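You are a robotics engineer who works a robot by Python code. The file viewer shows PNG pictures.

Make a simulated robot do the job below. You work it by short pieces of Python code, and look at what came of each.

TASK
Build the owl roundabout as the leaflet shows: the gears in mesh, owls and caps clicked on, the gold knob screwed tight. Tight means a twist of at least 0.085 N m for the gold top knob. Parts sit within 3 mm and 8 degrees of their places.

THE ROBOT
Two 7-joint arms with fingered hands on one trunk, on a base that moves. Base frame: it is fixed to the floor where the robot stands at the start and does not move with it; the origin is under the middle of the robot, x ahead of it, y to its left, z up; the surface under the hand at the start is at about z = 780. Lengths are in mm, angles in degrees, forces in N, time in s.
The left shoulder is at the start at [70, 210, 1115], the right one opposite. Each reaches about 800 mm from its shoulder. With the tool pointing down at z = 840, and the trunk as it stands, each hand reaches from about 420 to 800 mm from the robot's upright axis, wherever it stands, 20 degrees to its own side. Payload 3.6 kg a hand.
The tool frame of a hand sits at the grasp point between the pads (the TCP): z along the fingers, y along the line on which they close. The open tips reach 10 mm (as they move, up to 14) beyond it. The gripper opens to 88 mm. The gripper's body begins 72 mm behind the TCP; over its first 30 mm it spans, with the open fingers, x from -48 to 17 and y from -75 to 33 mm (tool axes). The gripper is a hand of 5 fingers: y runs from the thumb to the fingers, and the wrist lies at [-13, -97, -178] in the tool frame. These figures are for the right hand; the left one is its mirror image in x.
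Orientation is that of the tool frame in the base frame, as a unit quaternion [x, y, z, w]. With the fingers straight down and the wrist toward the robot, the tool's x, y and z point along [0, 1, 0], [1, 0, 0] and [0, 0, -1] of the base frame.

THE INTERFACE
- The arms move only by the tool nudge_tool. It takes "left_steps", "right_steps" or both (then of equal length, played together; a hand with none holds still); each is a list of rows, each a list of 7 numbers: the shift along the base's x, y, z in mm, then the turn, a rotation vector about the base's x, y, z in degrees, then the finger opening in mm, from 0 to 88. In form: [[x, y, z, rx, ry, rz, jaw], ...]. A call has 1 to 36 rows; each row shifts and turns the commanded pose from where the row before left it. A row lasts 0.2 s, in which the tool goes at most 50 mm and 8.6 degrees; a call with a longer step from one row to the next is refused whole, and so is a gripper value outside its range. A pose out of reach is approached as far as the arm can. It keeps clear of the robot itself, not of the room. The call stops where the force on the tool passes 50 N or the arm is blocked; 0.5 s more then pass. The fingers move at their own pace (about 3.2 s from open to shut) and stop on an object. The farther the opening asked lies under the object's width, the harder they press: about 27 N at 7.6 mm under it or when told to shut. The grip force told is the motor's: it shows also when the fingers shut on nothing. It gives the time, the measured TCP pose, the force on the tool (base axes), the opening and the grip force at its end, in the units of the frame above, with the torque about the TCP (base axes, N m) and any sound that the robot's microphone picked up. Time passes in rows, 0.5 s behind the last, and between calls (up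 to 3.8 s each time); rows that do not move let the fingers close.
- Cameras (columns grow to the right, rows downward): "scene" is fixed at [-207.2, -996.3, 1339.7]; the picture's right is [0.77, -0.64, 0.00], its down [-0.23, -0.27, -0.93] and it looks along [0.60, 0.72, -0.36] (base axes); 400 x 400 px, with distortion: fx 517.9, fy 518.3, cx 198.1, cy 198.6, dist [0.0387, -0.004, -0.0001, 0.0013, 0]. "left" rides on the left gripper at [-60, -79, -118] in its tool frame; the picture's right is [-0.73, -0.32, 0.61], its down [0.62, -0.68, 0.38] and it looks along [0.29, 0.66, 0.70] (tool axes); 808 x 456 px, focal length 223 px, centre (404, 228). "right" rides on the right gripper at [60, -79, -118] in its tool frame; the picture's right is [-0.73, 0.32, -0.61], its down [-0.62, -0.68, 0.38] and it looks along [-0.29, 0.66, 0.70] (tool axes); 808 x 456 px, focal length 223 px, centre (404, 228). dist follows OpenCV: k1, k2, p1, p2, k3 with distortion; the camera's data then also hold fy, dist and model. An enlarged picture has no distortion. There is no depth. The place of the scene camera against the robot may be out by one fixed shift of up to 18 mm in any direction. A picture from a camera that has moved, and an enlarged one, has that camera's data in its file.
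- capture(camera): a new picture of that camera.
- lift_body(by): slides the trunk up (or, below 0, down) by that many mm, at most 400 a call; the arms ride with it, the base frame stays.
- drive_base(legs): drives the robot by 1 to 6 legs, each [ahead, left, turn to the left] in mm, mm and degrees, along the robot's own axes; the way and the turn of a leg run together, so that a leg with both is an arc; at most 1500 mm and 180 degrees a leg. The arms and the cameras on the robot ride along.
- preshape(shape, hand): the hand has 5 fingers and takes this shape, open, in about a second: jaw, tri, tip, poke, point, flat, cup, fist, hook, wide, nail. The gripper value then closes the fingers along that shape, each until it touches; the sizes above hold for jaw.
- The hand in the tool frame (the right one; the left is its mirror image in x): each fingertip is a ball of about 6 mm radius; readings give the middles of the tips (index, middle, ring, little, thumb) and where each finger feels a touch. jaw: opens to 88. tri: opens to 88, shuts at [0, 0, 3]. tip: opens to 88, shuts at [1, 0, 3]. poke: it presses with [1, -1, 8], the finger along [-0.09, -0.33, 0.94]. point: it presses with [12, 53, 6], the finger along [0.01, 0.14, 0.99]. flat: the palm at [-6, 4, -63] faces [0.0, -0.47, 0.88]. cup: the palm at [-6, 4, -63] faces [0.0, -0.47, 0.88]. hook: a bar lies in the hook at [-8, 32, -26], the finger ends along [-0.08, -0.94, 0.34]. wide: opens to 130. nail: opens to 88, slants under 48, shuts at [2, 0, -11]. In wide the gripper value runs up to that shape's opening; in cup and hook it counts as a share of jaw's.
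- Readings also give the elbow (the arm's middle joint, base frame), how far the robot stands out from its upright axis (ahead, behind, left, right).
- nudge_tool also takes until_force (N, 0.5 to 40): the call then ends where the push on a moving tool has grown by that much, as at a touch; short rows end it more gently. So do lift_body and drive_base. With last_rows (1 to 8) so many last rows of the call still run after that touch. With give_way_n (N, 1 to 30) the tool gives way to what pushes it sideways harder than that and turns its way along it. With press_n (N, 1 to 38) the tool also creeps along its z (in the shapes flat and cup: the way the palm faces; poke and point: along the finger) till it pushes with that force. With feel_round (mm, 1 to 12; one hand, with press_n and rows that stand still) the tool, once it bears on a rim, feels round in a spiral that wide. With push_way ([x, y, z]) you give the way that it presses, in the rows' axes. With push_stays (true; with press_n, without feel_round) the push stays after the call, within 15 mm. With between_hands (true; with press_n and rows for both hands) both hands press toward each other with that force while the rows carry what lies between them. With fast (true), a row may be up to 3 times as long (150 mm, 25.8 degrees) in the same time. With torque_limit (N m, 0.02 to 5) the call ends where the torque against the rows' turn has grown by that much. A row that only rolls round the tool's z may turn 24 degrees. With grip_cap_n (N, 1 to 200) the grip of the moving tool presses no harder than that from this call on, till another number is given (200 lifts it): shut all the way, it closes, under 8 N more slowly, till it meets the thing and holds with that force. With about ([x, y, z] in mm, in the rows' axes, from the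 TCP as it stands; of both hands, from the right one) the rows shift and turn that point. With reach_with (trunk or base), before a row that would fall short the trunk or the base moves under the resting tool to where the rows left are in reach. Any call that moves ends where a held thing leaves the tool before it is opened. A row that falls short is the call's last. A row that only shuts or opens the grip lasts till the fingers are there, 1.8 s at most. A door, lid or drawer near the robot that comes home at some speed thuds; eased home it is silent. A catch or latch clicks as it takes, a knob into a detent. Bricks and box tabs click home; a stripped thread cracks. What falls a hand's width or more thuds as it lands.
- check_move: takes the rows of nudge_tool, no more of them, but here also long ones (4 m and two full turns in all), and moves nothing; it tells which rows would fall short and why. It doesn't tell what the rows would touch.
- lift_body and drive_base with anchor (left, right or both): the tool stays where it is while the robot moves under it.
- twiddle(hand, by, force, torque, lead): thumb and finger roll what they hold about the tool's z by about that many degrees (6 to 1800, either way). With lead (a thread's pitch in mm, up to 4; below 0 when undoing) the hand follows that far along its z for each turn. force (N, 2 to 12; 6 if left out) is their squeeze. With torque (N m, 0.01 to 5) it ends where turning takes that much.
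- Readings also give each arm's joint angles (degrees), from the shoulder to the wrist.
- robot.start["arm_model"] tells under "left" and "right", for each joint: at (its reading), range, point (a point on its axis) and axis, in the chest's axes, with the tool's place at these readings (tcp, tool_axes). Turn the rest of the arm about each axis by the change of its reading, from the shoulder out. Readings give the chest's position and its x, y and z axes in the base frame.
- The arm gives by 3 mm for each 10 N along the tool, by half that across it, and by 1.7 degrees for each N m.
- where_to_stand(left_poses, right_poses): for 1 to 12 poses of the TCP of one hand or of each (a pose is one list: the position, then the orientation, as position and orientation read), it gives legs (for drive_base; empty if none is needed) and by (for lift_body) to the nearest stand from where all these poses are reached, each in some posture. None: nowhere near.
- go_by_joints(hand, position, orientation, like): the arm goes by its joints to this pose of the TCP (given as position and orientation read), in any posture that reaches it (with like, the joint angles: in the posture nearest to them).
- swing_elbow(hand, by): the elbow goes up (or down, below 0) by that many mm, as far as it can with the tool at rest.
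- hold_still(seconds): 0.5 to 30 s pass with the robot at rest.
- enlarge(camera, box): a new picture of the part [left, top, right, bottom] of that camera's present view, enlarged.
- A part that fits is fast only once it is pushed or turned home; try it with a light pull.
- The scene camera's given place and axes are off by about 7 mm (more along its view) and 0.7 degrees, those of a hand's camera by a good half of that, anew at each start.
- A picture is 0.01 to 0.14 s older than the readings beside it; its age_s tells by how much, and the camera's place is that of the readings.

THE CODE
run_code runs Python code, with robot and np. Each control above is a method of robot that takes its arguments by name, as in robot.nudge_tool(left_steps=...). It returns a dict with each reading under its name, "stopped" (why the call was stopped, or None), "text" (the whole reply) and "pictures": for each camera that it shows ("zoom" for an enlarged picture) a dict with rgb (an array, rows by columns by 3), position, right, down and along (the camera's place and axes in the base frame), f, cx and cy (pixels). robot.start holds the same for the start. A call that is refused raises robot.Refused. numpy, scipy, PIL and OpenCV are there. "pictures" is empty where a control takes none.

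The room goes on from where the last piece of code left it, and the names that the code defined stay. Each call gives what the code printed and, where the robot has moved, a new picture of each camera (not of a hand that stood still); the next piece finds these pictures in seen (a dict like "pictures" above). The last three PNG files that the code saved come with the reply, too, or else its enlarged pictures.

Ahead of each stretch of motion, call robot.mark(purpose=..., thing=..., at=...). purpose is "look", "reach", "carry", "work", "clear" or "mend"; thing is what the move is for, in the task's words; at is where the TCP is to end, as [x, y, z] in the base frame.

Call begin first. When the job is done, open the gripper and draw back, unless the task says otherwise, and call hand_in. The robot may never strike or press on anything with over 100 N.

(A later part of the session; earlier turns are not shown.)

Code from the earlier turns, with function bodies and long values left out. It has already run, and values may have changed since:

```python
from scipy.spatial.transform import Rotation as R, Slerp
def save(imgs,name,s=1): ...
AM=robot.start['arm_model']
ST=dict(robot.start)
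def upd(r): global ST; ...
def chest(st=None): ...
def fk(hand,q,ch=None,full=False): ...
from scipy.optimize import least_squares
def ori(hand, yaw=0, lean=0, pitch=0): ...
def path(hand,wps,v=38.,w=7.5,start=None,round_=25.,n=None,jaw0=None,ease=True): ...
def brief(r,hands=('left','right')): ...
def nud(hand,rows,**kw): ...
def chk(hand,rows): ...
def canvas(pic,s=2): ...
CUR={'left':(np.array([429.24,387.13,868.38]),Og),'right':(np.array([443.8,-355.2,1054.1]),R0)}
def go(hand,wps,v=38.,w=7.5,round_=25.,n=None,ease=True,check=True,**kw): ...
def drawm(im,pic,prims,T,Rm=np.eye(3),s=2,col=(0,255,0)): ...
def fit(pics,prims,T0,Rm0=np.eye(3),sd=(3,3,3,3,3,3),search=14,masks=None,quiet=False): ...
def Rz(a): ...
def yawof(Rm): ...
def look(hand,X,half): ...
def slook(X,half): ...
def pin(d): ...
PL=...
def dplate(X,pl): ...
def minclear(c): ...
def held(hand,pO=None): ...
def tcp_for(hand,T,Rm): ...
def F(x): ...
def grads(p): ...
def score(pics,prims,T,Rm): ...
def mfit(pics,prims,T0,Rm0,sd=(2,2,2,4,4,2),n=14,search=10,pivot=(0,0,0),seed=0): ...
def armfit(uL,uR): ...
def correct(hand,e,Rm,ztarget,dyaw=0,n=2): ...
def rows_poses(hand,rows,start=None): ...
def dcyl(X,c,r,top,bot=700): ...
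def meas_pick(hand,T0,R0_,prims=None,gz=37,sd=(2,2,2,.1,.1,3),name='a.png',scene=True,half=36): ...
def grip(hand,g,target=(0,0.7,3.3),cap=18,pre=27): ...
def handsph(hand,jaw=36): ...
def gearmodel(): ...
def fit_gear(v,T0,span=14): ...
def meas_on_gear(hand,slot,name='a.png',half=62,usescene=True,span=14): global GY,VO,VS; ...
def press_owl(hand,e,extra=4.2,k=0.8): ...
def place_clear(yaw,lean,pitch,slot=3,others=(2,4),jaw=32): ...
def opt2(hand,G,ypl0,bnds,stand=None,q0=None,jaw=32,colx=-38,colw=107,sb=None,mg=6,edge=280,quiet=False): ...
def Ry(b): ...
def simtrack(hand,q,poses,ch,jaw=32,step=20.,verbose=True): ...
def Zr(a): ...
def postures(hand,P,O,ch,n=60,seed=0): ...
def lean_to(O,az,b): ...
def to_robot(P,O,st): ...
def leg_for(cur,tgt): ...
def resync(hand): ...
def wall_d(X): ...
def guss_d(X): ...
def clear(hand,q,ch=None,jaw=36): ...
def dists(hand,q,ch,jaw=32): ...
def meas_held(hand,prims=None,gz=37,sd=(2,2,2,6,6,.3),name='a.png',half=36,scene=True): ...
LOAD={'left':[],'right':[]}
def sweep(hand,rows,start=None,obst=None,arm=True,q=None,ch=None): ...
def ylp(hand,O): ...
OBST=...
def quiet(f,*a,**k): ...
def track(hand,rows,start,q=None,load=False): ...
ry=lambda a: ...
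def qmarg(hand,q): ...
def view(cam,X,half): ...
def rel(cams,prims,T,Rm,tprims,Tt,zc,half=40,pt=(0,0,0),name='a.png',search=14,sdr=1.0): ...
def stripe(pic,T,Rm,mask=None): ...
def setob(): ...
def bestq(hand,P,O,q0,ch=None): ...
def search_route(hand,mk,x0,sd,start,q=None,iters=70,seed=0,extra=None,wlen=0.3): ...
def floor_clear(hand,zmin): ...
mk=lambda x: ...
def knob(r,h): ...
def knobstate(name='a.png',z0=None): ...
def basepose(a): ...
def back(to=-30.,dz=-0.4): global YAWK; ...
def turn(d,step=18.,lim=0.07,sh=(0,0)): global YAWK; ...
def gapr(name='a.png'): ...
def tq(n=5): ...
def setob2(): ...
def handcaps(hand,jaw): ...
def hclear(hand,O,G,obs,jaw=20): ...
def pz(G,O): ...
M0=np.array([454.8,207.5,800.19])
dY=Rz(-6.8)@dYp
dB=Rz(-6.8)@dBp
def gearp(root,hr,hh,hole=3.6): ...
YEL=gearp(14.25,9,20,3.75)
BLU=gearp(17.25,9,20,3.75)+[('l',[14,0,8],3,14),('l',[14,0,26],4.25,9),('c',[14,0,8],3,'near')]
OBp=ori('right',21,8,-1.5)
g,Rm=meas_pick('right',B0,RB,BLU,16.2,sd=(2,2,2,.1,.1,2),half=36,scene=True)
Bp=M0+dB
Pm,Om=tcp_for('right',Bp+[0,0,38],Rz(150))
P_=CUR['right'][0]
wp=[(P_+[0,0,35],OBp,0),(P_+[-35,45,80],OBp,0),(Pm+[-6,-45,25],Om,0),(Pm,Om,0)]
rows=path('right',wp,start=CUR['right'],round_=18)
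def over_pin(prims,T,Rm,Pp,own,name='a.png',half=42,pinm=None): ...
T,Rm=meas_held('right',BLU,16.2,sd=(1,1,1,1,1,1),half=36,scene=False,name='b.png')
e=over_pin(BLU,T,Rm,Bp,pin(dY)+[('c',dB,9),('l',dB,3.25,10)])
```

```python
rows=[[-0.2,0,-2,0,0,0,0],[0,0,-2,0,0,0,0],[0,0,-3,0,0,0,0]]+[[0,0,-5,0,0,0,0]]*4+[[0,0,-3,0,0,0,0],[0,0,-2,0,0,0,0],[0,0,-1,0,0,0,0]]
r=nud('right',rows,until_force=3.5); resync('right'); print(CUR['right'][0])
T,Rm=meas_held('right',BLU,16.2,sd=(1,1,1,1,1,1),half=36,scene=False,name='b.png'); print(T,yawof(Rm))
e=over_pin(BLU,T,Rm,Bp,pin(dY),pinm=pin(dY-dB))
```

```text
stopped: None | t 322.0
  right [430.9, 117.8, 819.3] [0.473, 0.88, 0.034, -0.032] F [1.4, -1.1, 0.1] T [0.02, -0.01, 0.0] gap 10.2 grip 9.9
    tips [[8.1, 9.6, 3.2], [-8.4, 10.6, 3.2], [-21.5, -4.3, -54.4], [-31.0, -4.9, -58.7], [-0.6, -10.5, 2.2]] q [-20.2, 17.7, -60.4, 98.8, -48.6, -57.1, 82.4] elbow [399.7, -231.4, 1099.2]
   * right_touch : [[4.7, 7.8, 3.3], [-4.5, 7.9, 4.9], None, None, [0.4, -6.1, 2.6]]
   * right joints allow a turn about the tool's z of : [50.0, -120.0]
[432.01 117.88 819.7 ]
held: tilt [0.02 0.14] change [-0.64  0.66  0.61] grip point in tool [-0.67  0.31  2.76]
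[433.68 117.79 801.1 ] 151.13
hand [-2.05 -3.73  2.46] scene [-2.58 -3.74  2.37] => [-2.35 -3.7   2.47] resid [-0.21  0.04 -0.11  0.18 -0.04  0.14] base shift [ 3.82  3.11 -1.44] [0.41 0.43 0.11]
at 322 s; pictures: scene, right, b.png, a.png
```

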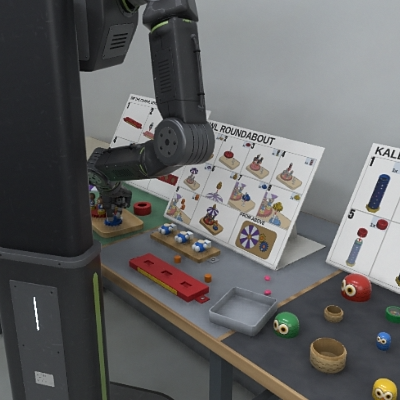

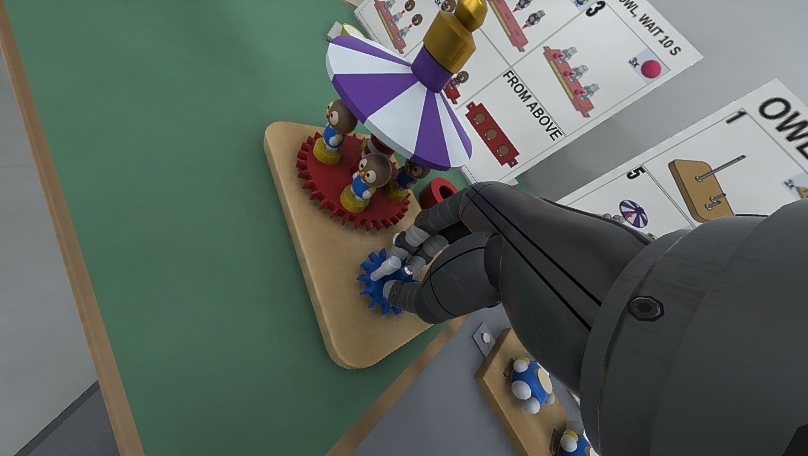

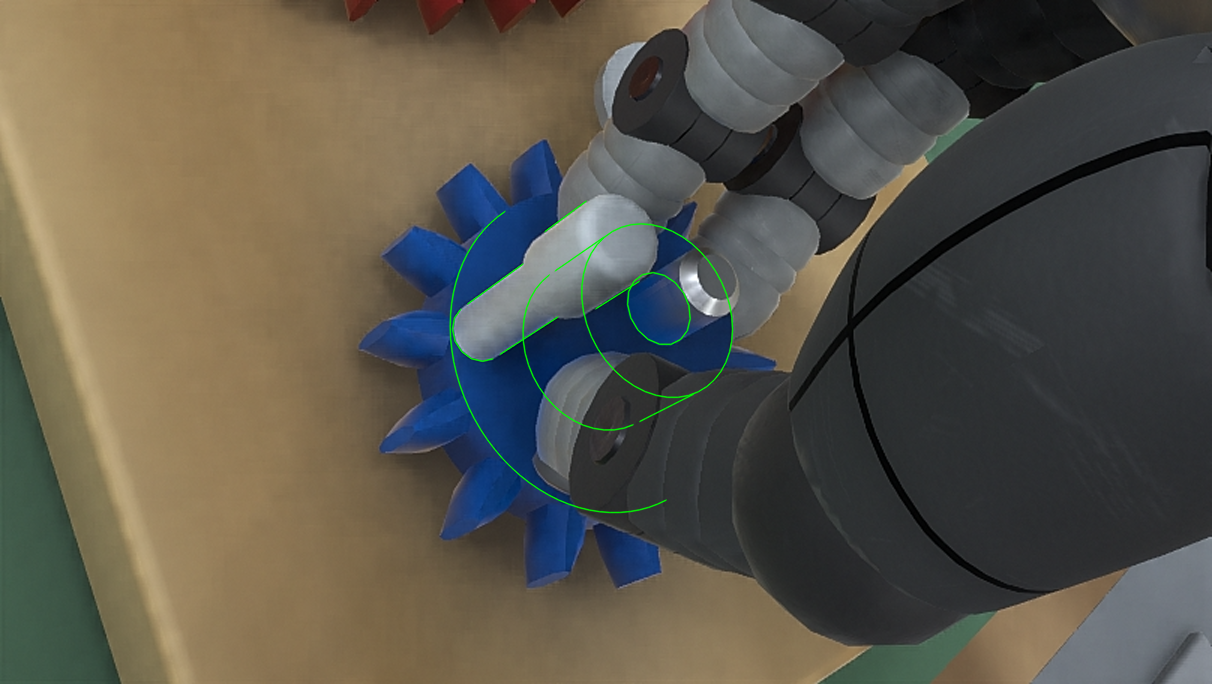

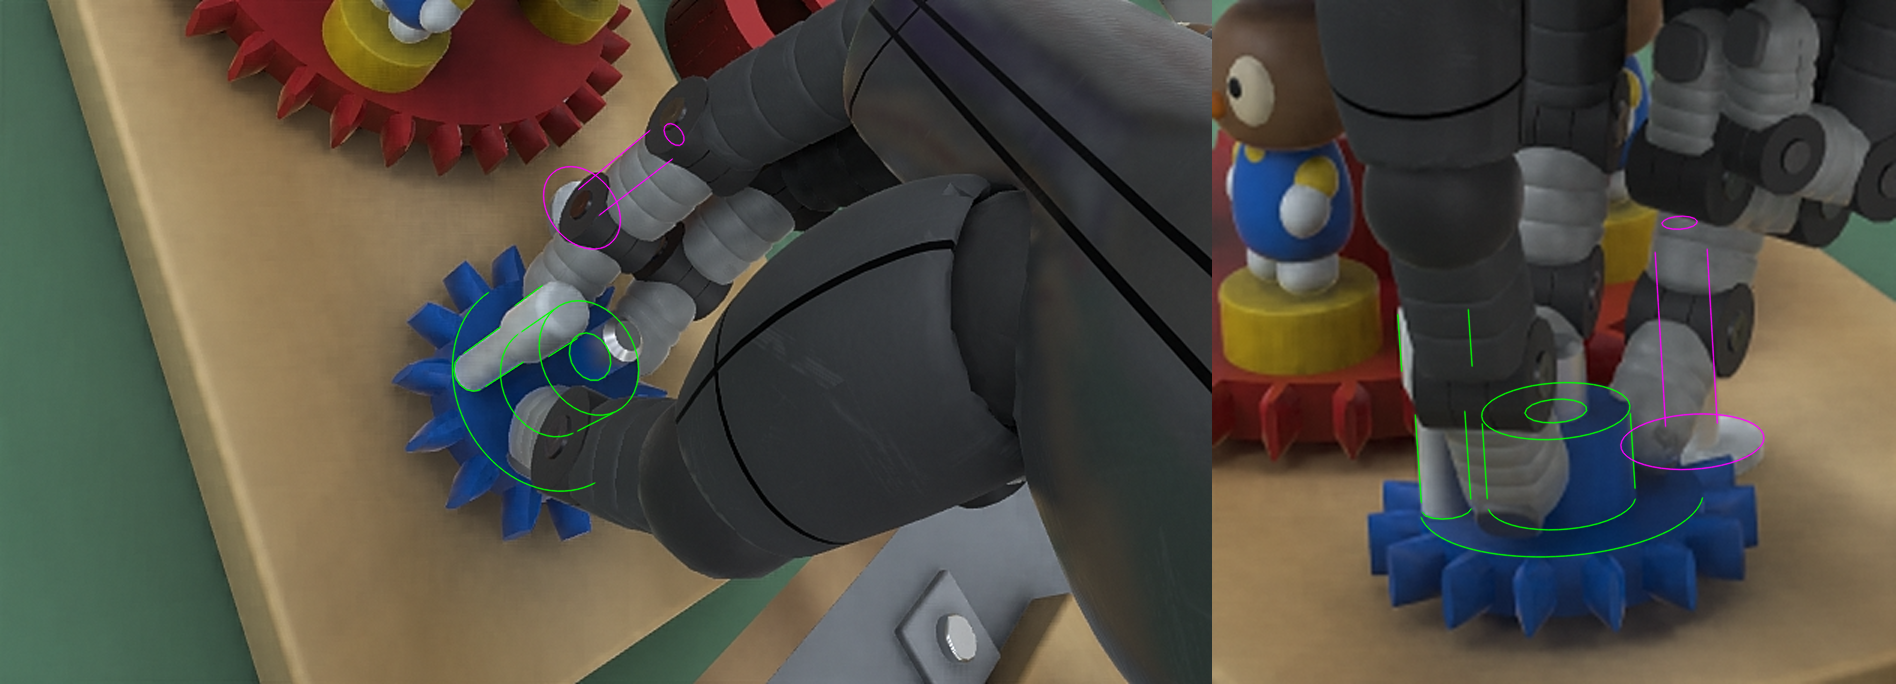

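```python
Y0=np.array([871.6,24.3,780.]); GYp=Y0+[0,0,16.4]
for lift in (275,240,200):
    for bn in ([(60,130),(-25,10),(-5,-1)],[(60,130),(-8,10),(-4,-1)]):
        x=opt2('right',GYp,(99,-10,-4),bn,stand=(265,15,33,lift),q0=[64,47,-117,63,153,-20,-105],jaw=30)
```

```text
clr 7.2 stand [265.  15.  33. 275.] ylp [86. -5. -5.] q [  48.   31. -103.   29.  158.  -31. -103.] elbow [ 677. -128. 1199.] {'owlleaf': (7, 'fore'), 'wall': (7, 'hand')} eq 0.0
  clr 5.4 stand [265.  15.  33. 275.] ylp [84. -4. -4.] q [  47.   31. -101.   28.  158.  -31. -103.] elbow [ 675. -129. 1197.] {'owlleaf': (5, 'fore'), 'wall': (6, 'hand')} eq 0.0
  clr 16.4 stand [265.  15.  33. 240.] ylp [97. -9. -5.] q [  55.   40. -111.   48.  158.  -25. -109.] elbow [ 701. -164. 1204.] {'owlleaf': (16, 'fore'), 'wall': (16, 'hand')} eq 0.0
  clr 14.1 stand [265.  15.  33. 240.] ylp [95. -8. -4.] q [  54.   40. -108.   46.  156.  -27. -107.] elbow [ 698. -164. 1200.] {'owlleaf': (15, 'fore'), 'wall': (14, 'l6')} eq 0.0
  clr 20.1 stand [265.  15.  33. 200.] ylp [ 99. -12.  -5.] q [  65.   47. -120.   62.  158.  -19. -108.] elbow [ 717. -186. 1206.] {'owlleaf': (20, 'fore'), 'wall': (20, 'hand')} eq 0.0
  clr 14.1 stand [265.  15.  33. 200.] ylp [95. -8. -4.] q [  63.   46. -117.   60.  156.  -23. -101.] elbow [ 715. -185. 1201.] {'owlleaf': (22, 'fore'), 'wall': (14, 'l6')} eq 0.0
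at 322 s; pictures: none, as the robot has not moved
```

```python
LOAD['right']=[]; OBST['handle']=(Bp[:2]+14*np.array([np.cos(np.radians(151)),np.sin(np.radians(151))]),4.3,837); OBST['bhub']=(Bp[:2],9,820.2)
OYp=ori('right',99,-11,-4.5); PY=GYp-OYp.apply([0,.3,3]); P_,O_=CUR['right']
def obs_clear(rows,start,hand='right',keys=('knob','canopy','canopy2')):
    H=handsph(hand,30); m=999
    for p,O,j in rows_poses(hand,rows,start)[9:]:
        X=p+O.apply(H[:,:3]); m=min(m,min((dcyl(X,*OBST[k])-H[:,3]).min() for k in keys))
    return m+15
mk=lambda x:[(P_+[0,-2,32],O_,23),(P_+[10,-45,70],O_,30),(x[0:3],lean_to(ori('right',x[6],-7,-10),100,x[7]),30),(x[3:6],lean_to(ori('right',x[8],-7,-7),70,x[9]),30),((805,35,1100),lean_to(OYp,35,x[10]),30),(PY+[-22,0,215],ry(-14)*OYp,30),(PY+[-3,0,135],ry(-1)*OYp,30)]
WY=search_route('right',mk,[610,130,1020,725,110,1100,70,6,80,12,20],[12,15,8,8,10,5,6,3,6,3,2],CUR['right'],extra=obs_clear,iters=30)
rows=path('right',WY,start=CUR['right'],round_=14,jaw0=23); q1=sweep('right',rows); chk('right',rows)
ch2=(chest()[0]-[0,0,70],chest()[1]); print(clear('right',q1,ch2,30)); simtrack('right',q1,[(PY,OYp)],ch2,30)
```

```text
(array([42., 41., 80., 13., 71., 18., 90.]), 21, array([ 40.,  57., -67.,  78.,  93., -37., -66.]), 23) [ 648.  137. 1021.  720.  120. 1098.   87.   18.   74.   12.   15.]
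{'canopy': (8.9, 6, 1.3), 'canopy1': (16.7, 6, 1.3), 'canopy2': (30.6, 6, 1.3), 'red': (18.7, 0, 0.0), 'owls': (15.9, 6, 0.0), 'pinY': (3.8, 4, 0.0), 'pinB': (6.3, 2, 0.0), 'handle': (4.6, 2, 0.0), 'bhub': (0.6, 2, 0.0), 'owlleaf': (25.0, 'cam', 21.3), 'wall': (18.0, 'j6', 23.0)} q end [ 40.  56. -66.  77.  94. -38. -67.] elbow [ 677. -253. 1247.] ik err 0.2 limit (13, 4, 6.7)
23 rows: every row is in reach
{'owlleaf': (23, 'fore'), 'kal': (178, 'elbow'), 'leftleaf': (131, 'hand'), 'wall': (18, 'j6'), 'wedge': (94, 'hand')}
   [871.  24. 799.] q [ 36.  46. -64.  60. 101. -37. -82.] elb [ 669. -215. 1140.] err 0.0 (-18, 'owlleaf:fore')
at 322 s; pictures: scene
```

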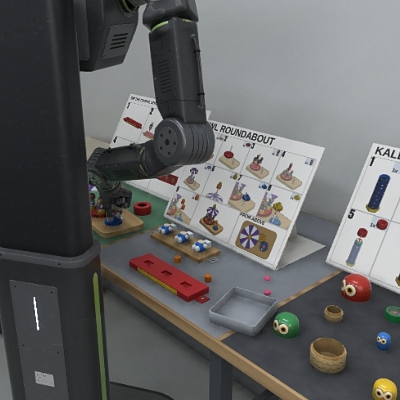

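```python
robot.mark(purpose="clear",thing="blue gear",at=[float(x) for x in P_+[10,-45,70]])
r=nud('right',[[0,0,-0.5,0,0,0,0],[0,0,0,0,0,0,23]]); CUR['right']=(P_-[0,0,.5],O_)
robot.mark(purpose="reach",thing="yellow gear",at=[float(x) for x in PY])
r=go('right',WY[:-1],round_=14)
q=np.array(ST['right_joint angles']); print(clear('right',q))
s_=slook(Bp+[10,10,20],45); im=canvas(s_,1.8); TB_,RB_=fit(s_,BLU,Bp,Rz(151),sd=(.3,.3,2,.5,.5,5),search=12); print(TB_-Bp,yawof(RB_)); drawm(im,s_,BLU,TB_,RB_,s=1.8); save(im,'a.png')
def with_elbow(hand,q,dz,ch=None):
    ch=ch or chest(); p,o,pts,_=fk(hand,q,ch,True); z=pts[3][2]+dz; rg=np.array(AM[hand]['range'])
    def f(x):
        p2,o2,pt2,_=fk(hand,x,ch,True); return np.r_[p2-p,3*R.from_matrix(o2@o.T).as_rotvec(degrees=True),0.1*(pt2[3][2]-z)]
    return least_squares(f,np.clip(q,rg[:,0]+.01,rg[:,1]-.01),bounds=(rg[:,0],rg[:,1])).x
for dz in (60,80,100):
    q2=with_elbow('right',q,dz); print(dz,q2.round()); q3=simtrack('right',q2,[(WY[-1][0],WY[-1][1])],chest(),30)[-1]; print(clear('right',q3,ch2,30)); simtrack('right',q3,[(PY,OYp)],ch2,30)
```

```text
stopped: None | t 323.7
  right [431.4, 117.2, 817.8] [0.473, 0.88, 0.034, -0.032] F [-0.4, 0.5, 0.3] T [-0.02, -0.02, 0.01] gap 23.5 grip 0.2
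    tips [[7.7, 17.3, 3.2], [-6.9, 16.7, 3.6], [-21.1, -5.4, -46.7], [-30.5, -7.2, -53.0], [-1.0, -17.8, 2.1]] q [-20.1, 17.8, -60.4, 98.5, -48.6, -56.9, 82.5] elbow [399.7, -231.4, 1099.2]
   * right joints allow a turn about the tool's z of : [50.0, -120.0]
stopped: None | t 328.6
  right [850.5, 22.0, 1013.5] [-0.08, 0.971, -0.042, 0.22] F [-0.6, 0.4, 0.0] T [-0.01, 0.01, -0.02] gap 29.7 grip 0.0
    tips [[8.2, 20.8, 3.4], [-6.9, 20.8, 2.2], [-21.1, -5.4, -46.7], [-30.5, -6.8, -51.4], [-0.8, -21.8, 2.6]] q [37.4, 68.8, -62.8, 104.4, 63.4, -34.6, -37.8] elbow [666.4, -305.7, 1287.8]
   * right joints allow a turn about the tool's z of : [150.0, -170.0]
    CUR [ 849.05   24.14 1014.36] cam-derived [ 850.58   23.68 1014.47] rot err [-0.14 -0.08  0.05]
{'owlleaf': (46, 'cam'), 'kal': (244, 'elbow'), 'leftleaf': (91, 'hand'), 'wall': (53, 'hand'), 'wedge': (118, 'hand')}
fit: shift [[-1.0, -1.0]] d [-0.17  0.05  0.2   0.23 -0.09 -1.39] +- [0.16 0.26 0.14 0.22 0.19 0.93] inl 155 / 190
[-0.17  0.05  0.2 ] 149.61
60 [  78.   69. -112.  104.   61.  -21.  -23.]
   [868.  24. 934.] q [  66.   57. -107.   78.  119.  -23.  -75.] elb [ 712. -236. 1303.] err 0.1 (20, 'wall:j6')
{'owlleaf': (45, 'fore'), 'kal': (196, 'fore'), 'leftleaf': (130, 'hand'), 'wall': (23, 'j6'), 'wedge': (91, 'hand')}
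   [871.  24. 799.] q [ 53.  48. -96.  60. 129. -27. -92.] elb [ 698. -203. 1179.] err 0.0 (8, 'owlleaf:fore')
80 [  89.   67. -127.  104.   57.  -17.  -15.]
   [868.  24. 934.] q [  71.   56. -115.   78.  126.  -21.  -79.] elb [ 718. -230. 1313.] err 0.2 (21, 'wall:j6')
{'owlleaf': (48, 'fore'), 'kal': (200, 'fore'), 'leftleaf': (130, 'hand'), 'wall': (24, 'j6'), 'wedge': (91, 'hand')}
   [871.  24. 799.] q [  56.   48. -102.   60.  136.  -25.  -95.] elb [ 702. -199. 1186.] err 0.0 (11, 'owlleaf:fore')
100 [  98.   63. -140.  104.   49.  -12.   -2.]
   [868.  24. 934.] q [  70.   57. -113.   78.  124.  -21.  -78.] elb [ 717. -231. 1311.] err 0.1 (21, 'wall:j6')
{'owlleaf': (48, 'fore'), 'kal': (199, 'fore'), 'leftleaf': (130, 'hand'), 'wall': (24, 'j6'), 'wedge': (91, 'hand')}
   [871.  24. 799.] q [  55.   48. -101.   60.  134.  -25.  -95.] elb [ 702. -200. 1184.] err 0.0 (11, 'owlleaf:fore')
at 329 s; pictures: scene, right, a.png
```

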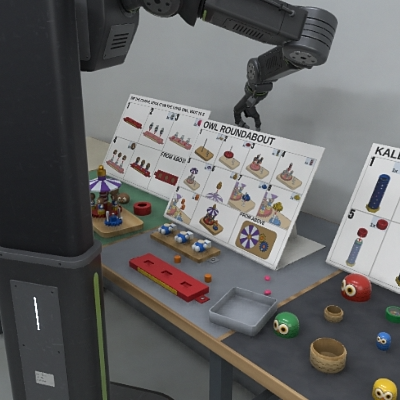

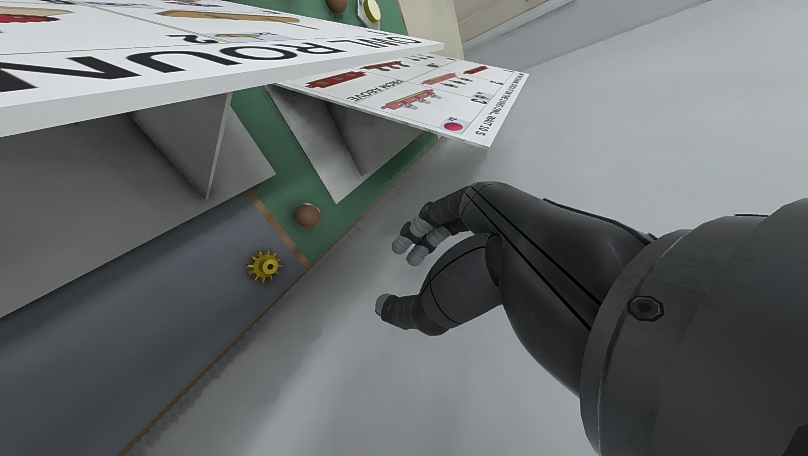

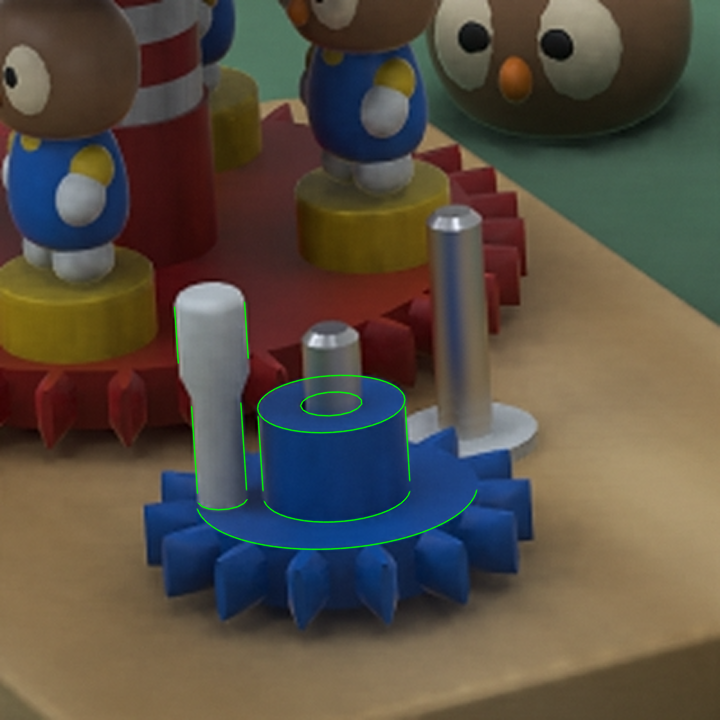

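```python
r=go('right',WY[-1:],v=30)
q=np.array(ST['right_joint angles']); print(clear('right',q))
for dz in (70,85,100,115):
    q3=with_elbow('right',q,dz); print(dz,q3.round(),fk('right',q3,chest(),True)[2][3].round(),clear('right',q3,ch2,30)); simtrack('right',q3,[(PY,OYp)],ch2,30)
```

```text
stopped: None | t 330.1
  right [866.5, 25.2, 933.7] [-0.082, 0.99, -0.03, 0.108] F [0.6, 0.3, -0.5] T [0.0, 0.0, -0.04] gap 29.7 grip 0.1
    tips [[8.2, 20.8, 3.4], [-6.9, 20.8, 2.2], [-21.1, -5.4, -46.7], [-30.5, -6.8, -51.4], [-0.8, -21.8, 2.6]] q [38.5, 56.6, -64.9, 78.7, 92.5, -37.6, -66.1] elbow [676.1, -254.5, 1248.3]
   * right joints allow a turn about the tool's z of : [10.0, -140.0]
    CUR [868.05  24.14 934.36] cam-derived [867.72  25.23 933.63] rot err [ 0.1  -0.04 -0.23]
{'owlleaf': (29, 'cam'), 'kal': (213, 'fore'), 'leftleaf': (114, 'hand'), 'wall': (21, 'j6'), 'wedge': (111, 'hand')}
70 [  72.   56. -117.   79.  128.  -19.  -80.] [ 718. -229. 1318.] {'owlleaf': (47, 'fore'), 'kal': (201, 'fore'), 'leftleaf': (129, 'hand'), 'wall': (27, 'j6'), 'wedge': (89, 'hand')}
   [871.  24. 799.] q [  56.   48. -103.   60.  137.  -25.  -96.] elb [ 703. -198. 1187.] err 0.0 (12, 'owlleaf:fore')
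85 [  79.   54. -128.   79.  144.  -16.  -91.] [ 726. -216. 1333.] {'owlleaf': (50, 'fore'), 'kal': (209, 'fore'), 'leftleaf': (129, 'hand'), 'wall': (29, 'hand'), 'wedge': (89, 'hand')}
   [871.  24. 799.] q [  61.   47. -113.   60.  150.  -23. -103.] elb [ 711. -190. 1198.] err 0.0 (17, 'owlleaf:fore')
100 [  84.   51. -137.   79.  164.  -14. -106.] [ 732. -202. 1346.] {'owlleaf': (50, 'cam'), 'kal': (217, 'fore'), 'leftleaf': (129, 'hand'), 'wall': (29, 'hand'), 'wedge': (89, 'hand')}
   [871.  24. 799.] q [  65.   45. -122.   60.  164.  -21. -112.] elb [ 717. -180. 1207.] err 0.0 (18, 'wall:l6')
115 [  84.   51. -138.   79.  164.  -14. -106.] [ 733. -202. 1346.] {'owlleaf': (50, 'cam'), 'kal': (217, 'fore'), 'leftleaf': (129, 'hand'), 'wall': (29, 'hand'), 'wedge': (89, 'hand')}
   [871.  24. 799.] q [  65.   45. -122.   60.  164.  -21. -112.] elb [ 717. -180. 1207.] err 0.0 (18, 'wall:l6')
at 330 s; pictures: scene, right
```

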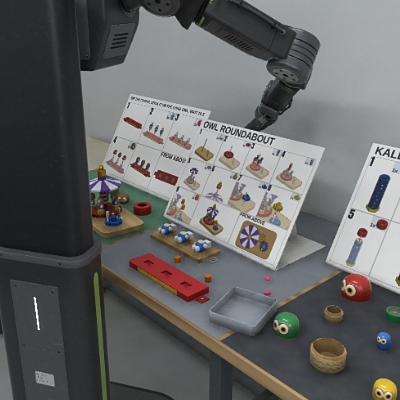

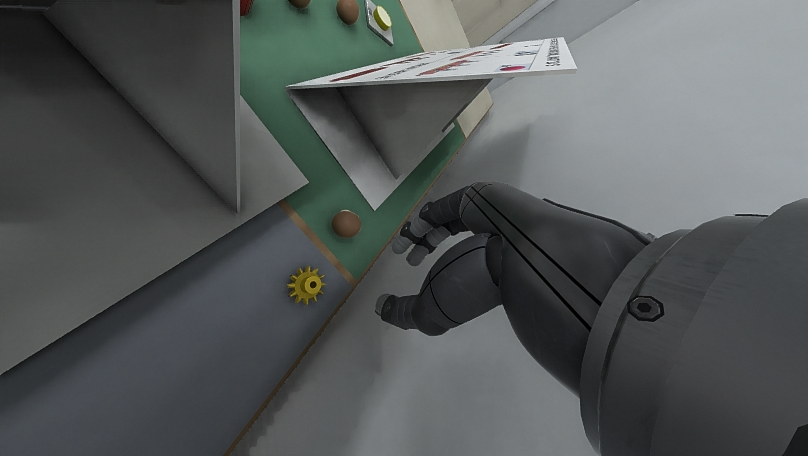

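```python
r=upd(robot.swing_elbow(hand='right',by=92)); brief(r,('right',))
q=np.array(ST['right_joint angles']); c_=clear('right',q,ch2,30); print(c_)
if minclear(c_)[0]>15:
    r=upd(robot.lift_body(by=-70)); brief(r); resync('right'); resync('left')
    q=np.array(ST['right_joint angles']); print(clear('right',q)); simtrack('right',q,[(PY,OYp)],chest(),30)
    g,Rm=meas_pick('right',Y0,np.eye(3),YEL,16.4,sd=(2,2,2,.1,.1,.01),half=32,scene=False)
```

```text
stopped: None | t 331.9
  right [867.8, 23.6, 934.2] [-0.082, 0.99, -0.033, 0.107] F [0.6, 0.3, 0.2] T [0.03, -0.02, 0.01] gap 29.7 grip 0.2
    tips [[8.2, 20.8, 3.4], [-6.9, 20.8, 2.2], [-21.1, -5.4, -46.7], [-30.5, -6.8, -51.4], [-0.8, -21.8, 2.6]] q [81.2, 52.8, -131.9, 78.6, 149.9, -15.6, -95.1] elbow [729.3, -208.8, 1337.7]
{'owlleaf': (50, 'cam'), 'kal': (213, 'fore'), 'leftleaf': (129, 'hand'), 'wall': (28, 'l6'), 'wedge': (90, 'hand')}
stopped: None | t 333.4
  left [385.1, 344.2, 917.1] [0.962, 0.274, 0.001, -0.001] F [-0.4, 0.5, 1.6] T [-0.02, -0.04, 0.01] gap 35.8 grip 0.0
    tips [[-6.6, 24.3, 2.8], [8.4, 24.1, 3.7], [20.7, -6.0, -46.8], [29.7, -6.4, -52.2], [-0.2, -25.2, 1.6]] q [76.6, 74.8, -124.8, 124.9, 93.7, -27.0, -59.3] elbow [129.7, 524.2, 1277.1]
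  right [866.2, 24.4, 863.3] [-0.083, 0.99, -0.033, 0.107] F [-0.5, -0.1, 0.0] T [0.02, 0.0, -0.02] gap 29.7 grip 0.0
    tips [[8.2, 20.8, 3.4], [-6.9, 20.8, 2.2], [-21.1, -5.4, -46.7], [-30.5, -6.8, -51.4], [-0.8, -21.8, 2.6]] q [82.0, 52.7, -132.9, 79.0, 150.8, -15.4, -95.5] elbow [730.2, -211.6, 1264.5]
{'owlleaf': (52, 'cam'), 'kal': (213, 'fore'), 'leftleaf': (130, 'hand'), 'wall': (26, 'l6'), 'wedge': (91, 'hand')}
   [871.  24. 799.] q [  64.   47. -118.   61.  156.  -21. -107.] elb [ 717. -188. 1203.] err 0.0 (18, 'wall:l6')
seen at [871.35  24.41 781.02] tilt [0.03 0.02] yaw 0.0 grip point in tool [10.41  4.14 65.42]
at 333 s; pictures: scene, right, left, a.png
```

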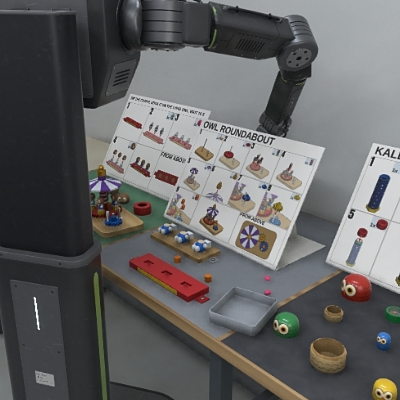

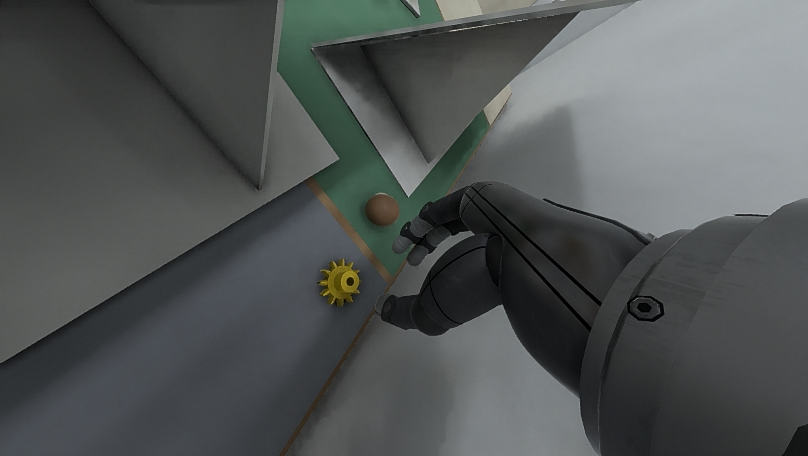

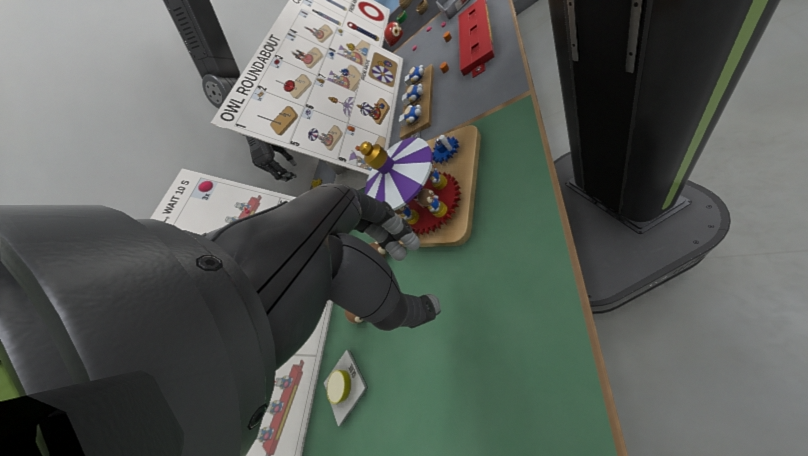

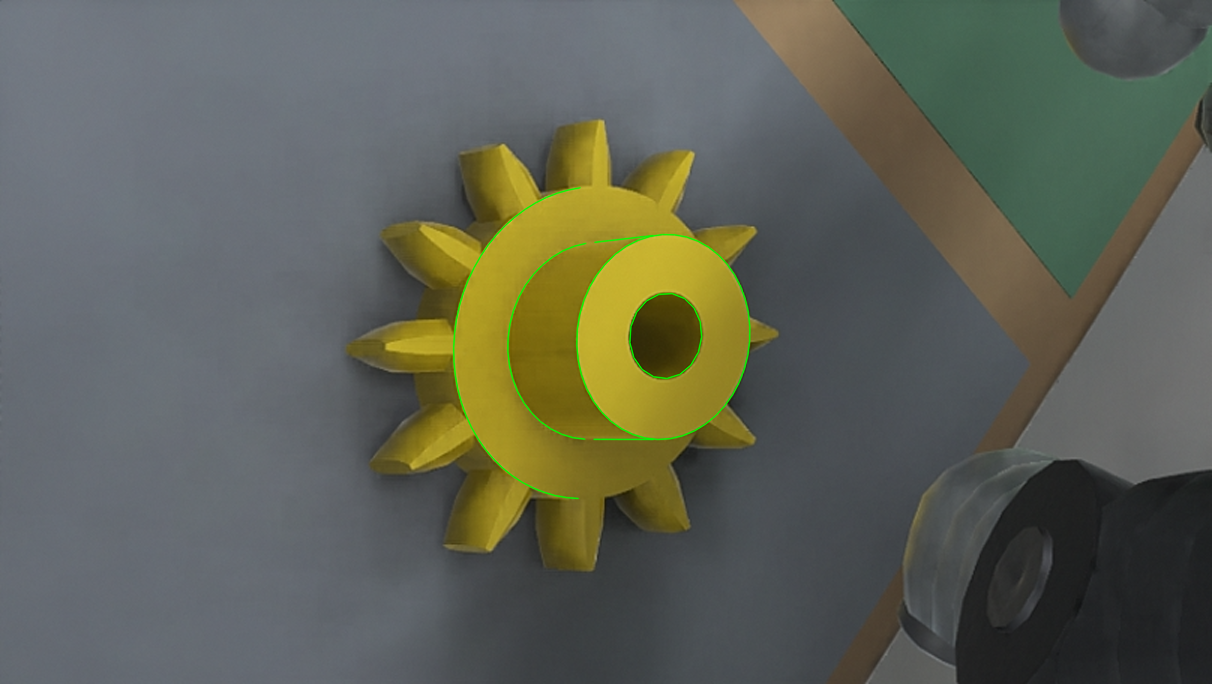

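```python
OYp=ori('right',98,-10,-3); PY=GYp-OYp.apply([0,.3,3]); simtrack('right',q,[(PY,OYp)],chest(),30)
r=go('right',[(PY+[0,0,25],OYp,30),(PY+[0,0,1.2],OYp,30)],v=20,round_=5,until_force=4)
print(clear('right',ST['right_joint angles'],jaw=30))
g,Rm=meas_pick('right',Y0,np.eye(3),YEL,16.4,sd=(2,2,2,.1,.1,.01),half=32,scene=False)
```

```text
[871.  24. 799.] q [  62.   47. -116.   60.  157.  -23. -108.] elb [ 714. -190. 1199.] err 0.0 (16, 'wall:l6')
stopped: None | t 337.3
  right [870.3, 22.1, 800.9] [-0.069, 0.993, -0.021, 0.09] F [0.1, -0.1, 0.0] T [0.0, 0.01, -0.03] gap 29.7 grip 0.0
    tips [[8.2, 20.8, 3.4], [-6.9, 20.8, 2.2], [-21.1, -5.4, -46.7], [-30.5, -6.8, -51.4], [-0.8, -21.8, 2.6]] q [58.3, 49.0, -107.1, 62.1, 143.9, -23.1, -98.9] elbow [707.9, -202.2, 1194.8]
   * right joints allow a turn about the tool's z of : [50.0, -50.0]
    CUR [871.1   24.08 800.57] cam-derived [869.36  23.64 801.42] rot err [-0.15  0.13 -0.39]
{'owlleaf': (16, 'fore'), 'kal': (192, 'fore'), 'leftleaf': (152, 'hand'), 'wall': (19, 'l6'), 'wedge': (80, 'hand')}
seen at [869.67  23.77 780.95] tilt [-0.05  0.13] yaw 0.0 grip point in tool [0.38 0.35 4.05]
at 337 s; pictures: scene, right, a.png
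```

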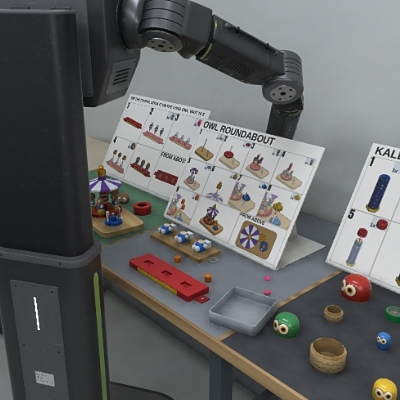

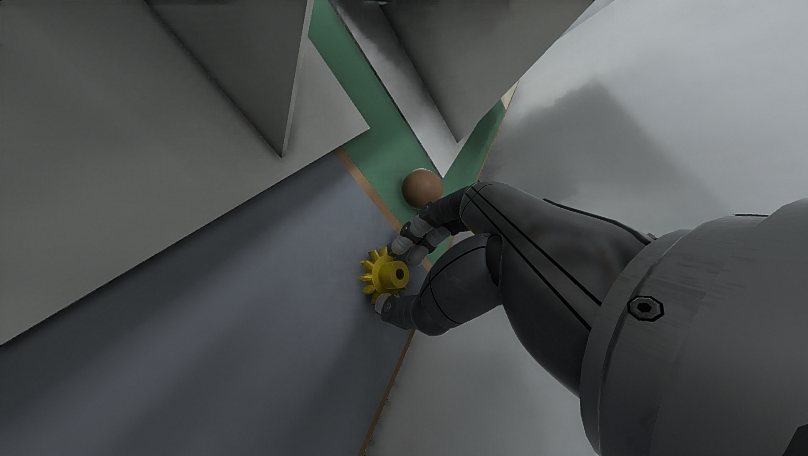

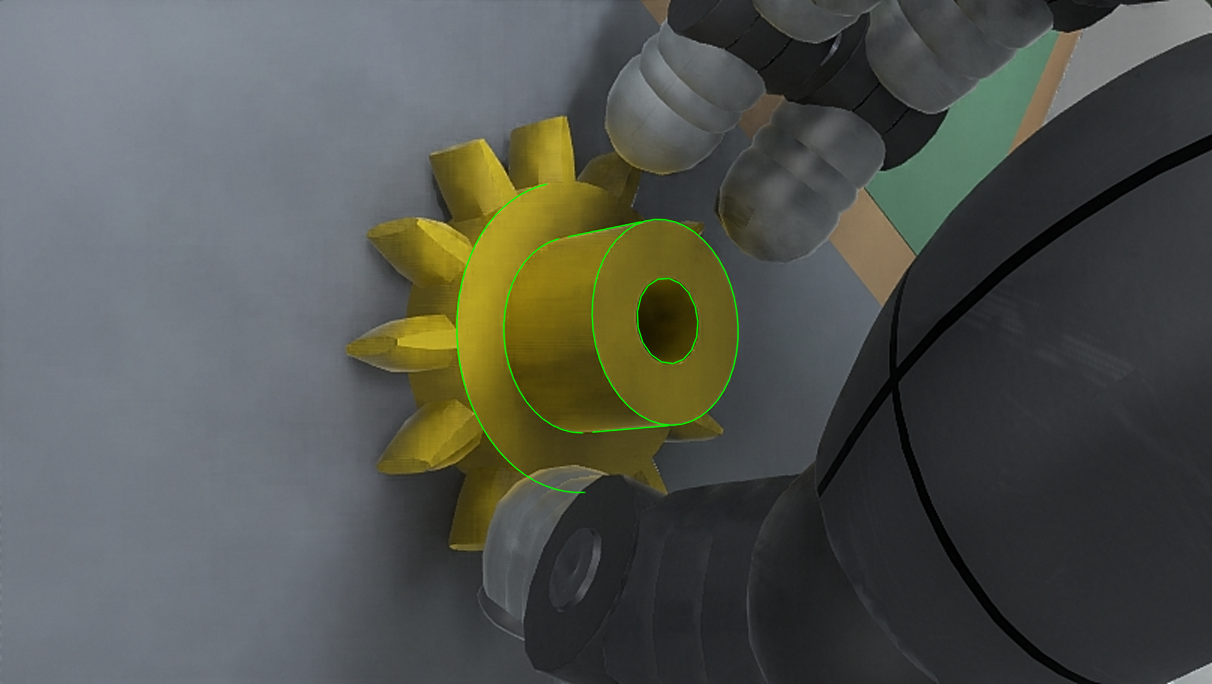

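```python
r=grip('right',g,target=(0.2,0.5,2.8),cap=9,pre=25)
T,Rm=meas_held('right',YEL,16.4,sd=(2,2,2,3,3,.01),half=32,scene=False); print(T,ylp('right',tcp_for('right',T,np.eye(3))[1]))
print(clear('right',ST['right_joint angles'],jaw=20))
LOAD['right']=[(16*np.cos(a),16*np.sin(a),4,5) for a in np.arange(0,6.28,0.7854)]
s_=slook([450,30,785],110); im=canvas(s_,2); drawm(im,s_,[('c',[0,0,0],21)],[445,-5,780],s=2); drawm(im,s_,[('c',[0,0,0],21)],[476,92,798],s=2); save(im,'b.png')
```

```text
stopped: None | t 339.4
  right [871.3, 23.1, 800.2] [-0.07, 0.993, -0.021, 0.09] F [-0.9, -0.4, -0.2] T [0.0, -0.02, 0.0] gap 10.3 grip 8.8
    tips [[8.0, 9.4, 2.6], [-6.9, 8.6, 2.5], [-21.3, -6.1, -51.2], [-30.5, -7.3, -55.5], [-0.1, -12.7, 2.6]] q [56.4, 48.9, -103.6, 61.5, 140.0, -24.1, -96.9] elbow [705.3, -202.5, 1190.6]
   * left_mean force : [-0.24, -0.13, 0.1]
   * right_mean force : [0.13, -0.19, 0.28]
   * right_touch : [[6.3, 8.7, 3.7], [-3.9, 6.4, 3.1], None, None, [-0.2, -9.4, 2.1]]
   * right joints allow a turn about the tool's z of : [50.0, -50.0]
held: tilt [-0.59  0.76] change [-0.58 -0.54  0.  ] grip point in tool [ 1.14 -0.95  2.82]
[871.99  23.01 781.04] [97.6 -9.4 -2.4]
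{'owlleaf': (14, 'fore'), 'kal': (192, 'elbow'), 'leftleaf': (151, 'hand'), 'wall': (19, 'l6'), 'wedge': (80, 'hand')}
at 339 s; pictures: scene, right, a.png, b.png
```

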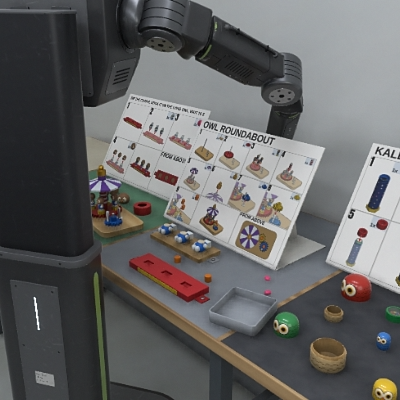

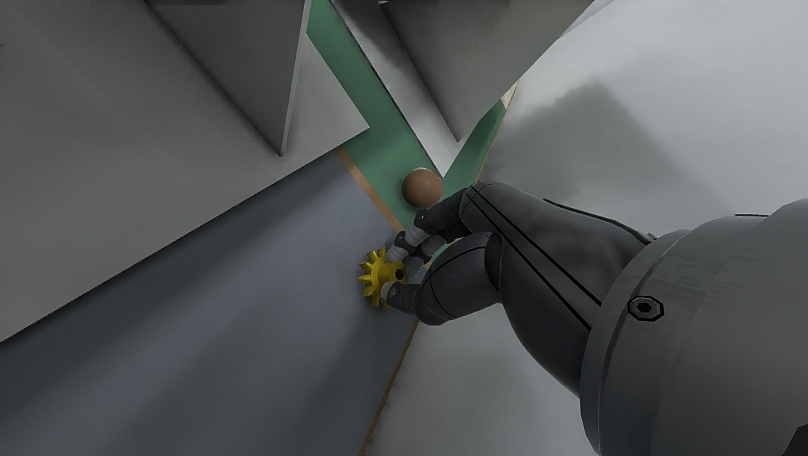

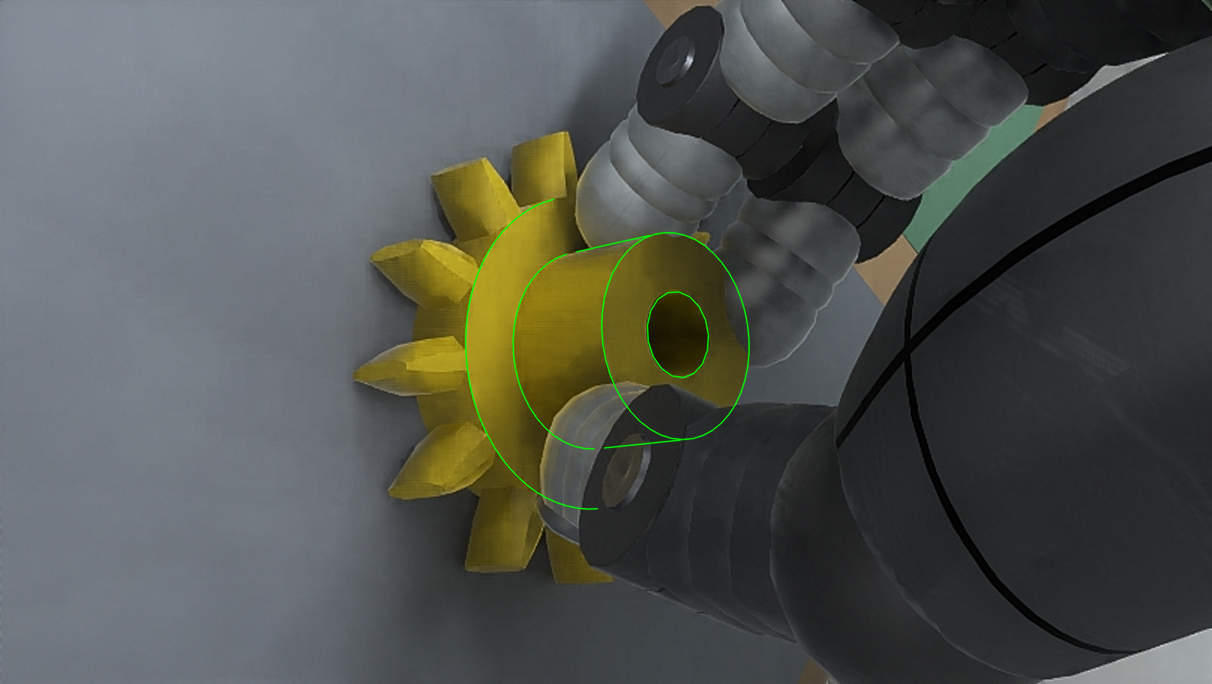

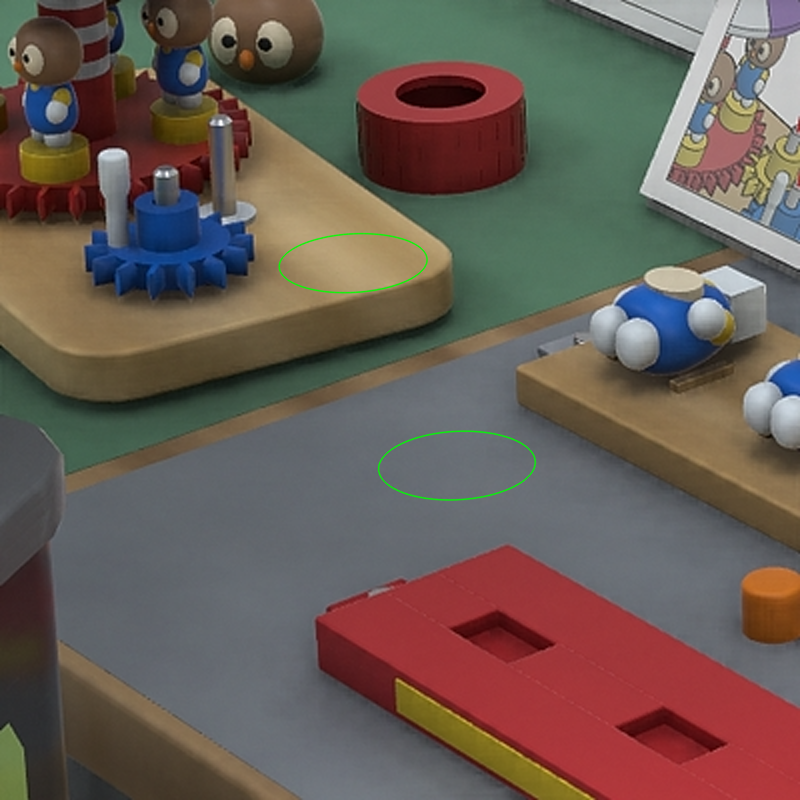

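```python
SD=np.array([442,-2,780.])
robot.mark(purpose="carry",thing="yellow gear",at=[442.,-2.,799.])
r=upd(robot.lift_body(by=72)); brief(r,('right',)); resync('right'); resync('left')
T,Rm=meas_held('right',YEL,16.4,sd=(2,2,2,3,3,.01),half=32,scene=False); a_=ylp('right',tcp_for('right',T,np.eye(3))[1]); print(T,a_)
P_,O_=CUR['right']; WS={}
def ex(rows,start):
    m=obs_clear(rows,start)
    for p,O,j in rows_poses('right',rows,start): m=min(m,min(dplate((p+O.apply([0,0,15]))[None],pl)[0] for pl in PL.values())-22)
    return m
for yw in (25,45):
    Ps,Os=tcp_for('right',SD+[0,0,12],Rz(yw-a_[0]))
    mk=lambda x:[(P_+[-3,0,62],ry(-1)*O_,0),(P_+[-22,0,145],ry(-14)*O_,0),((805,35,1106),lean_to(O_,35,x[10]),0),(x[3:6],lean_to(ori('right',x[8],-7,-7),70,x[9]),0),(x[0:3],lean_to(ori('right',x[6],-7,-10),100,x[7]),0),(Ps+[15,5,75],ori('right',yw+x[11],a_[1],a_[2]),0),(Ps,Os,0)]
    WS[yw]=search_route('right',mk,[635,125,1030,720,115,1106,80,14,74,12,16,10],[12,15,8,8,10,3,6,3,6,3,2,4],CUR['right'],extra=ex,iters=20)
    rows=path('right',WS[yw],start=CUR['right']); q1=sweep('right',rows); chk('right',rows)
    simtrack('right',q1,[(Ps-[0,0,12],Os),(Ps-[0,0,12],ori('right',yw-10,13,-2)),(M0+dY+[0,-40,60],ori('right',8,13,-2)),(M0+dY+[0,0,58],ori('right',5,13,-2))],chest())
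```

```text
stopped: None | t 340.8
  right [870.4, 23.8, 872.7] [-0.07, 0.993, -0.021, 0.089] F [0.2, -1.1, 0.6] T [0.0, 0.03, 0.02] gap 8.9 grip 8.6
    tips [[8.0, 9.4, 2.6], [-6.9, 8.6, 2.5], [-20.9, -5.4, -55.1], [-31.2, -4.7, -59.5], [0.8, -13.5, 2.4]] q [56.5, 48.9, -103.8, 61.5, 140.2, -24.1, -97.0] elbow [705.8, -207.2, 1261.7]
   * right_touch : [[6.5, 8.6, 3.6], [-4.2, 6.0, 2.9], None, None, [0.9, -8.4, 1.9]]
held: tilt [-1.   -0.17] change [ 0.86 -0.45  0.  ] grip point in tool [ 1.27 -0.79  3.23]
[872.26  23.25 851.66] [97.7 -8.8 -3.1]
(array([45., 52.,  6., 10., 23.,  0., 74.]), 16, array([-21.,  29., -66., 104., -45., -75.,  89.]), 24) [ 658.  119. 1018.  702.  120. 1107.   74.   12.   77.   10.   16.    4.]
{'load:owlleaf': (27.4, '', 13.0), 'load:wall': (32.1, '', 0.0), 'owlleaf': (26.0, 'cam', 3.3), 'wall': (16.0, 'l6', 0.0)} q end [-21.  29. -66. 104. -45. -74.  88.] elbow [ 429. -279. 1124.] ik err 0.2 limit (0, 3, 4.3)
24 rows: every row is in reach
   [443.  -2. 800.] q [-21.  28. -66. 101. -45. -73.  89.] elb [ 428. -274. 1121.] err 0.1 (103, 'owlleaf:hand')
   [443.  -2. 800.] q [-25.  34. -62. 101. -53. -57. 118.] elb [ 434. -307. 1142.] err 0.0 (99, 'owlleaf:hand')
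   [464. 102. 860.] q [-19.  22. -60. 109. -43. -72. 102.] elb [ 416. -244. 1107.] err 0.0 (99, 'owlleaf:hand')
   [464. 142. 858.] q [-16.  14. -60. 103. -44. -74. 102.] elb [ 405. -203. 1094.] err 0.0 (105, 'owlleaf:hand')
(array([65., 61.,  6., 11., 23.,  0., 74.]), 16, array([   6.,   38., -100.,  107.,  -36.,  -77.,   93.]), 25) [ 660.  140. 1017.  710.  121. 1105.   81.   17.   72.   10.   15.    5.]
{'load:owlleaf': (24.6, '', 12.3), 'load:wall': (32.1, '', 0.0), 'owlleaf': (26.0, 'cam', 3.3), 'wall': (16.0, 'l6', 0.0)} q end [   5.   37. -100.  106.  -36.  -77.   94.] elbow [ 541. -249. 1129.] ik err 0.2 limit (0, 3, 4.3)
25 rows: every row is in reach
   [443.  -2. 800.] q [   5.   36. -100.  103.  -36.  -75.   95.] elb [ 539. -246. 1126.] err 0.1 (108, 'owlleaf:hand')
   [443.  -2. 800.] q [  3.  44. -97. 103. -46. -58. 122.] elb [ 548. -279. 1148.] err 0.0 (100, 'owlleaf:hand')
   [464. 102. 860.] q [ -5.  27. -77. 109. -36. -81. 113.] elb [ 482. -229. 1104.] err 0.1 (100, 'owlleaf:hand')
   [464. 142. 858.] q [ -7.  18. -71. 103. -38. -81. 110.] elb [ 453. -195. 1090.] err 0.2 (105, 'owlleaf:hand')
at 341 s; pictures: scene, right, left, a.png
```

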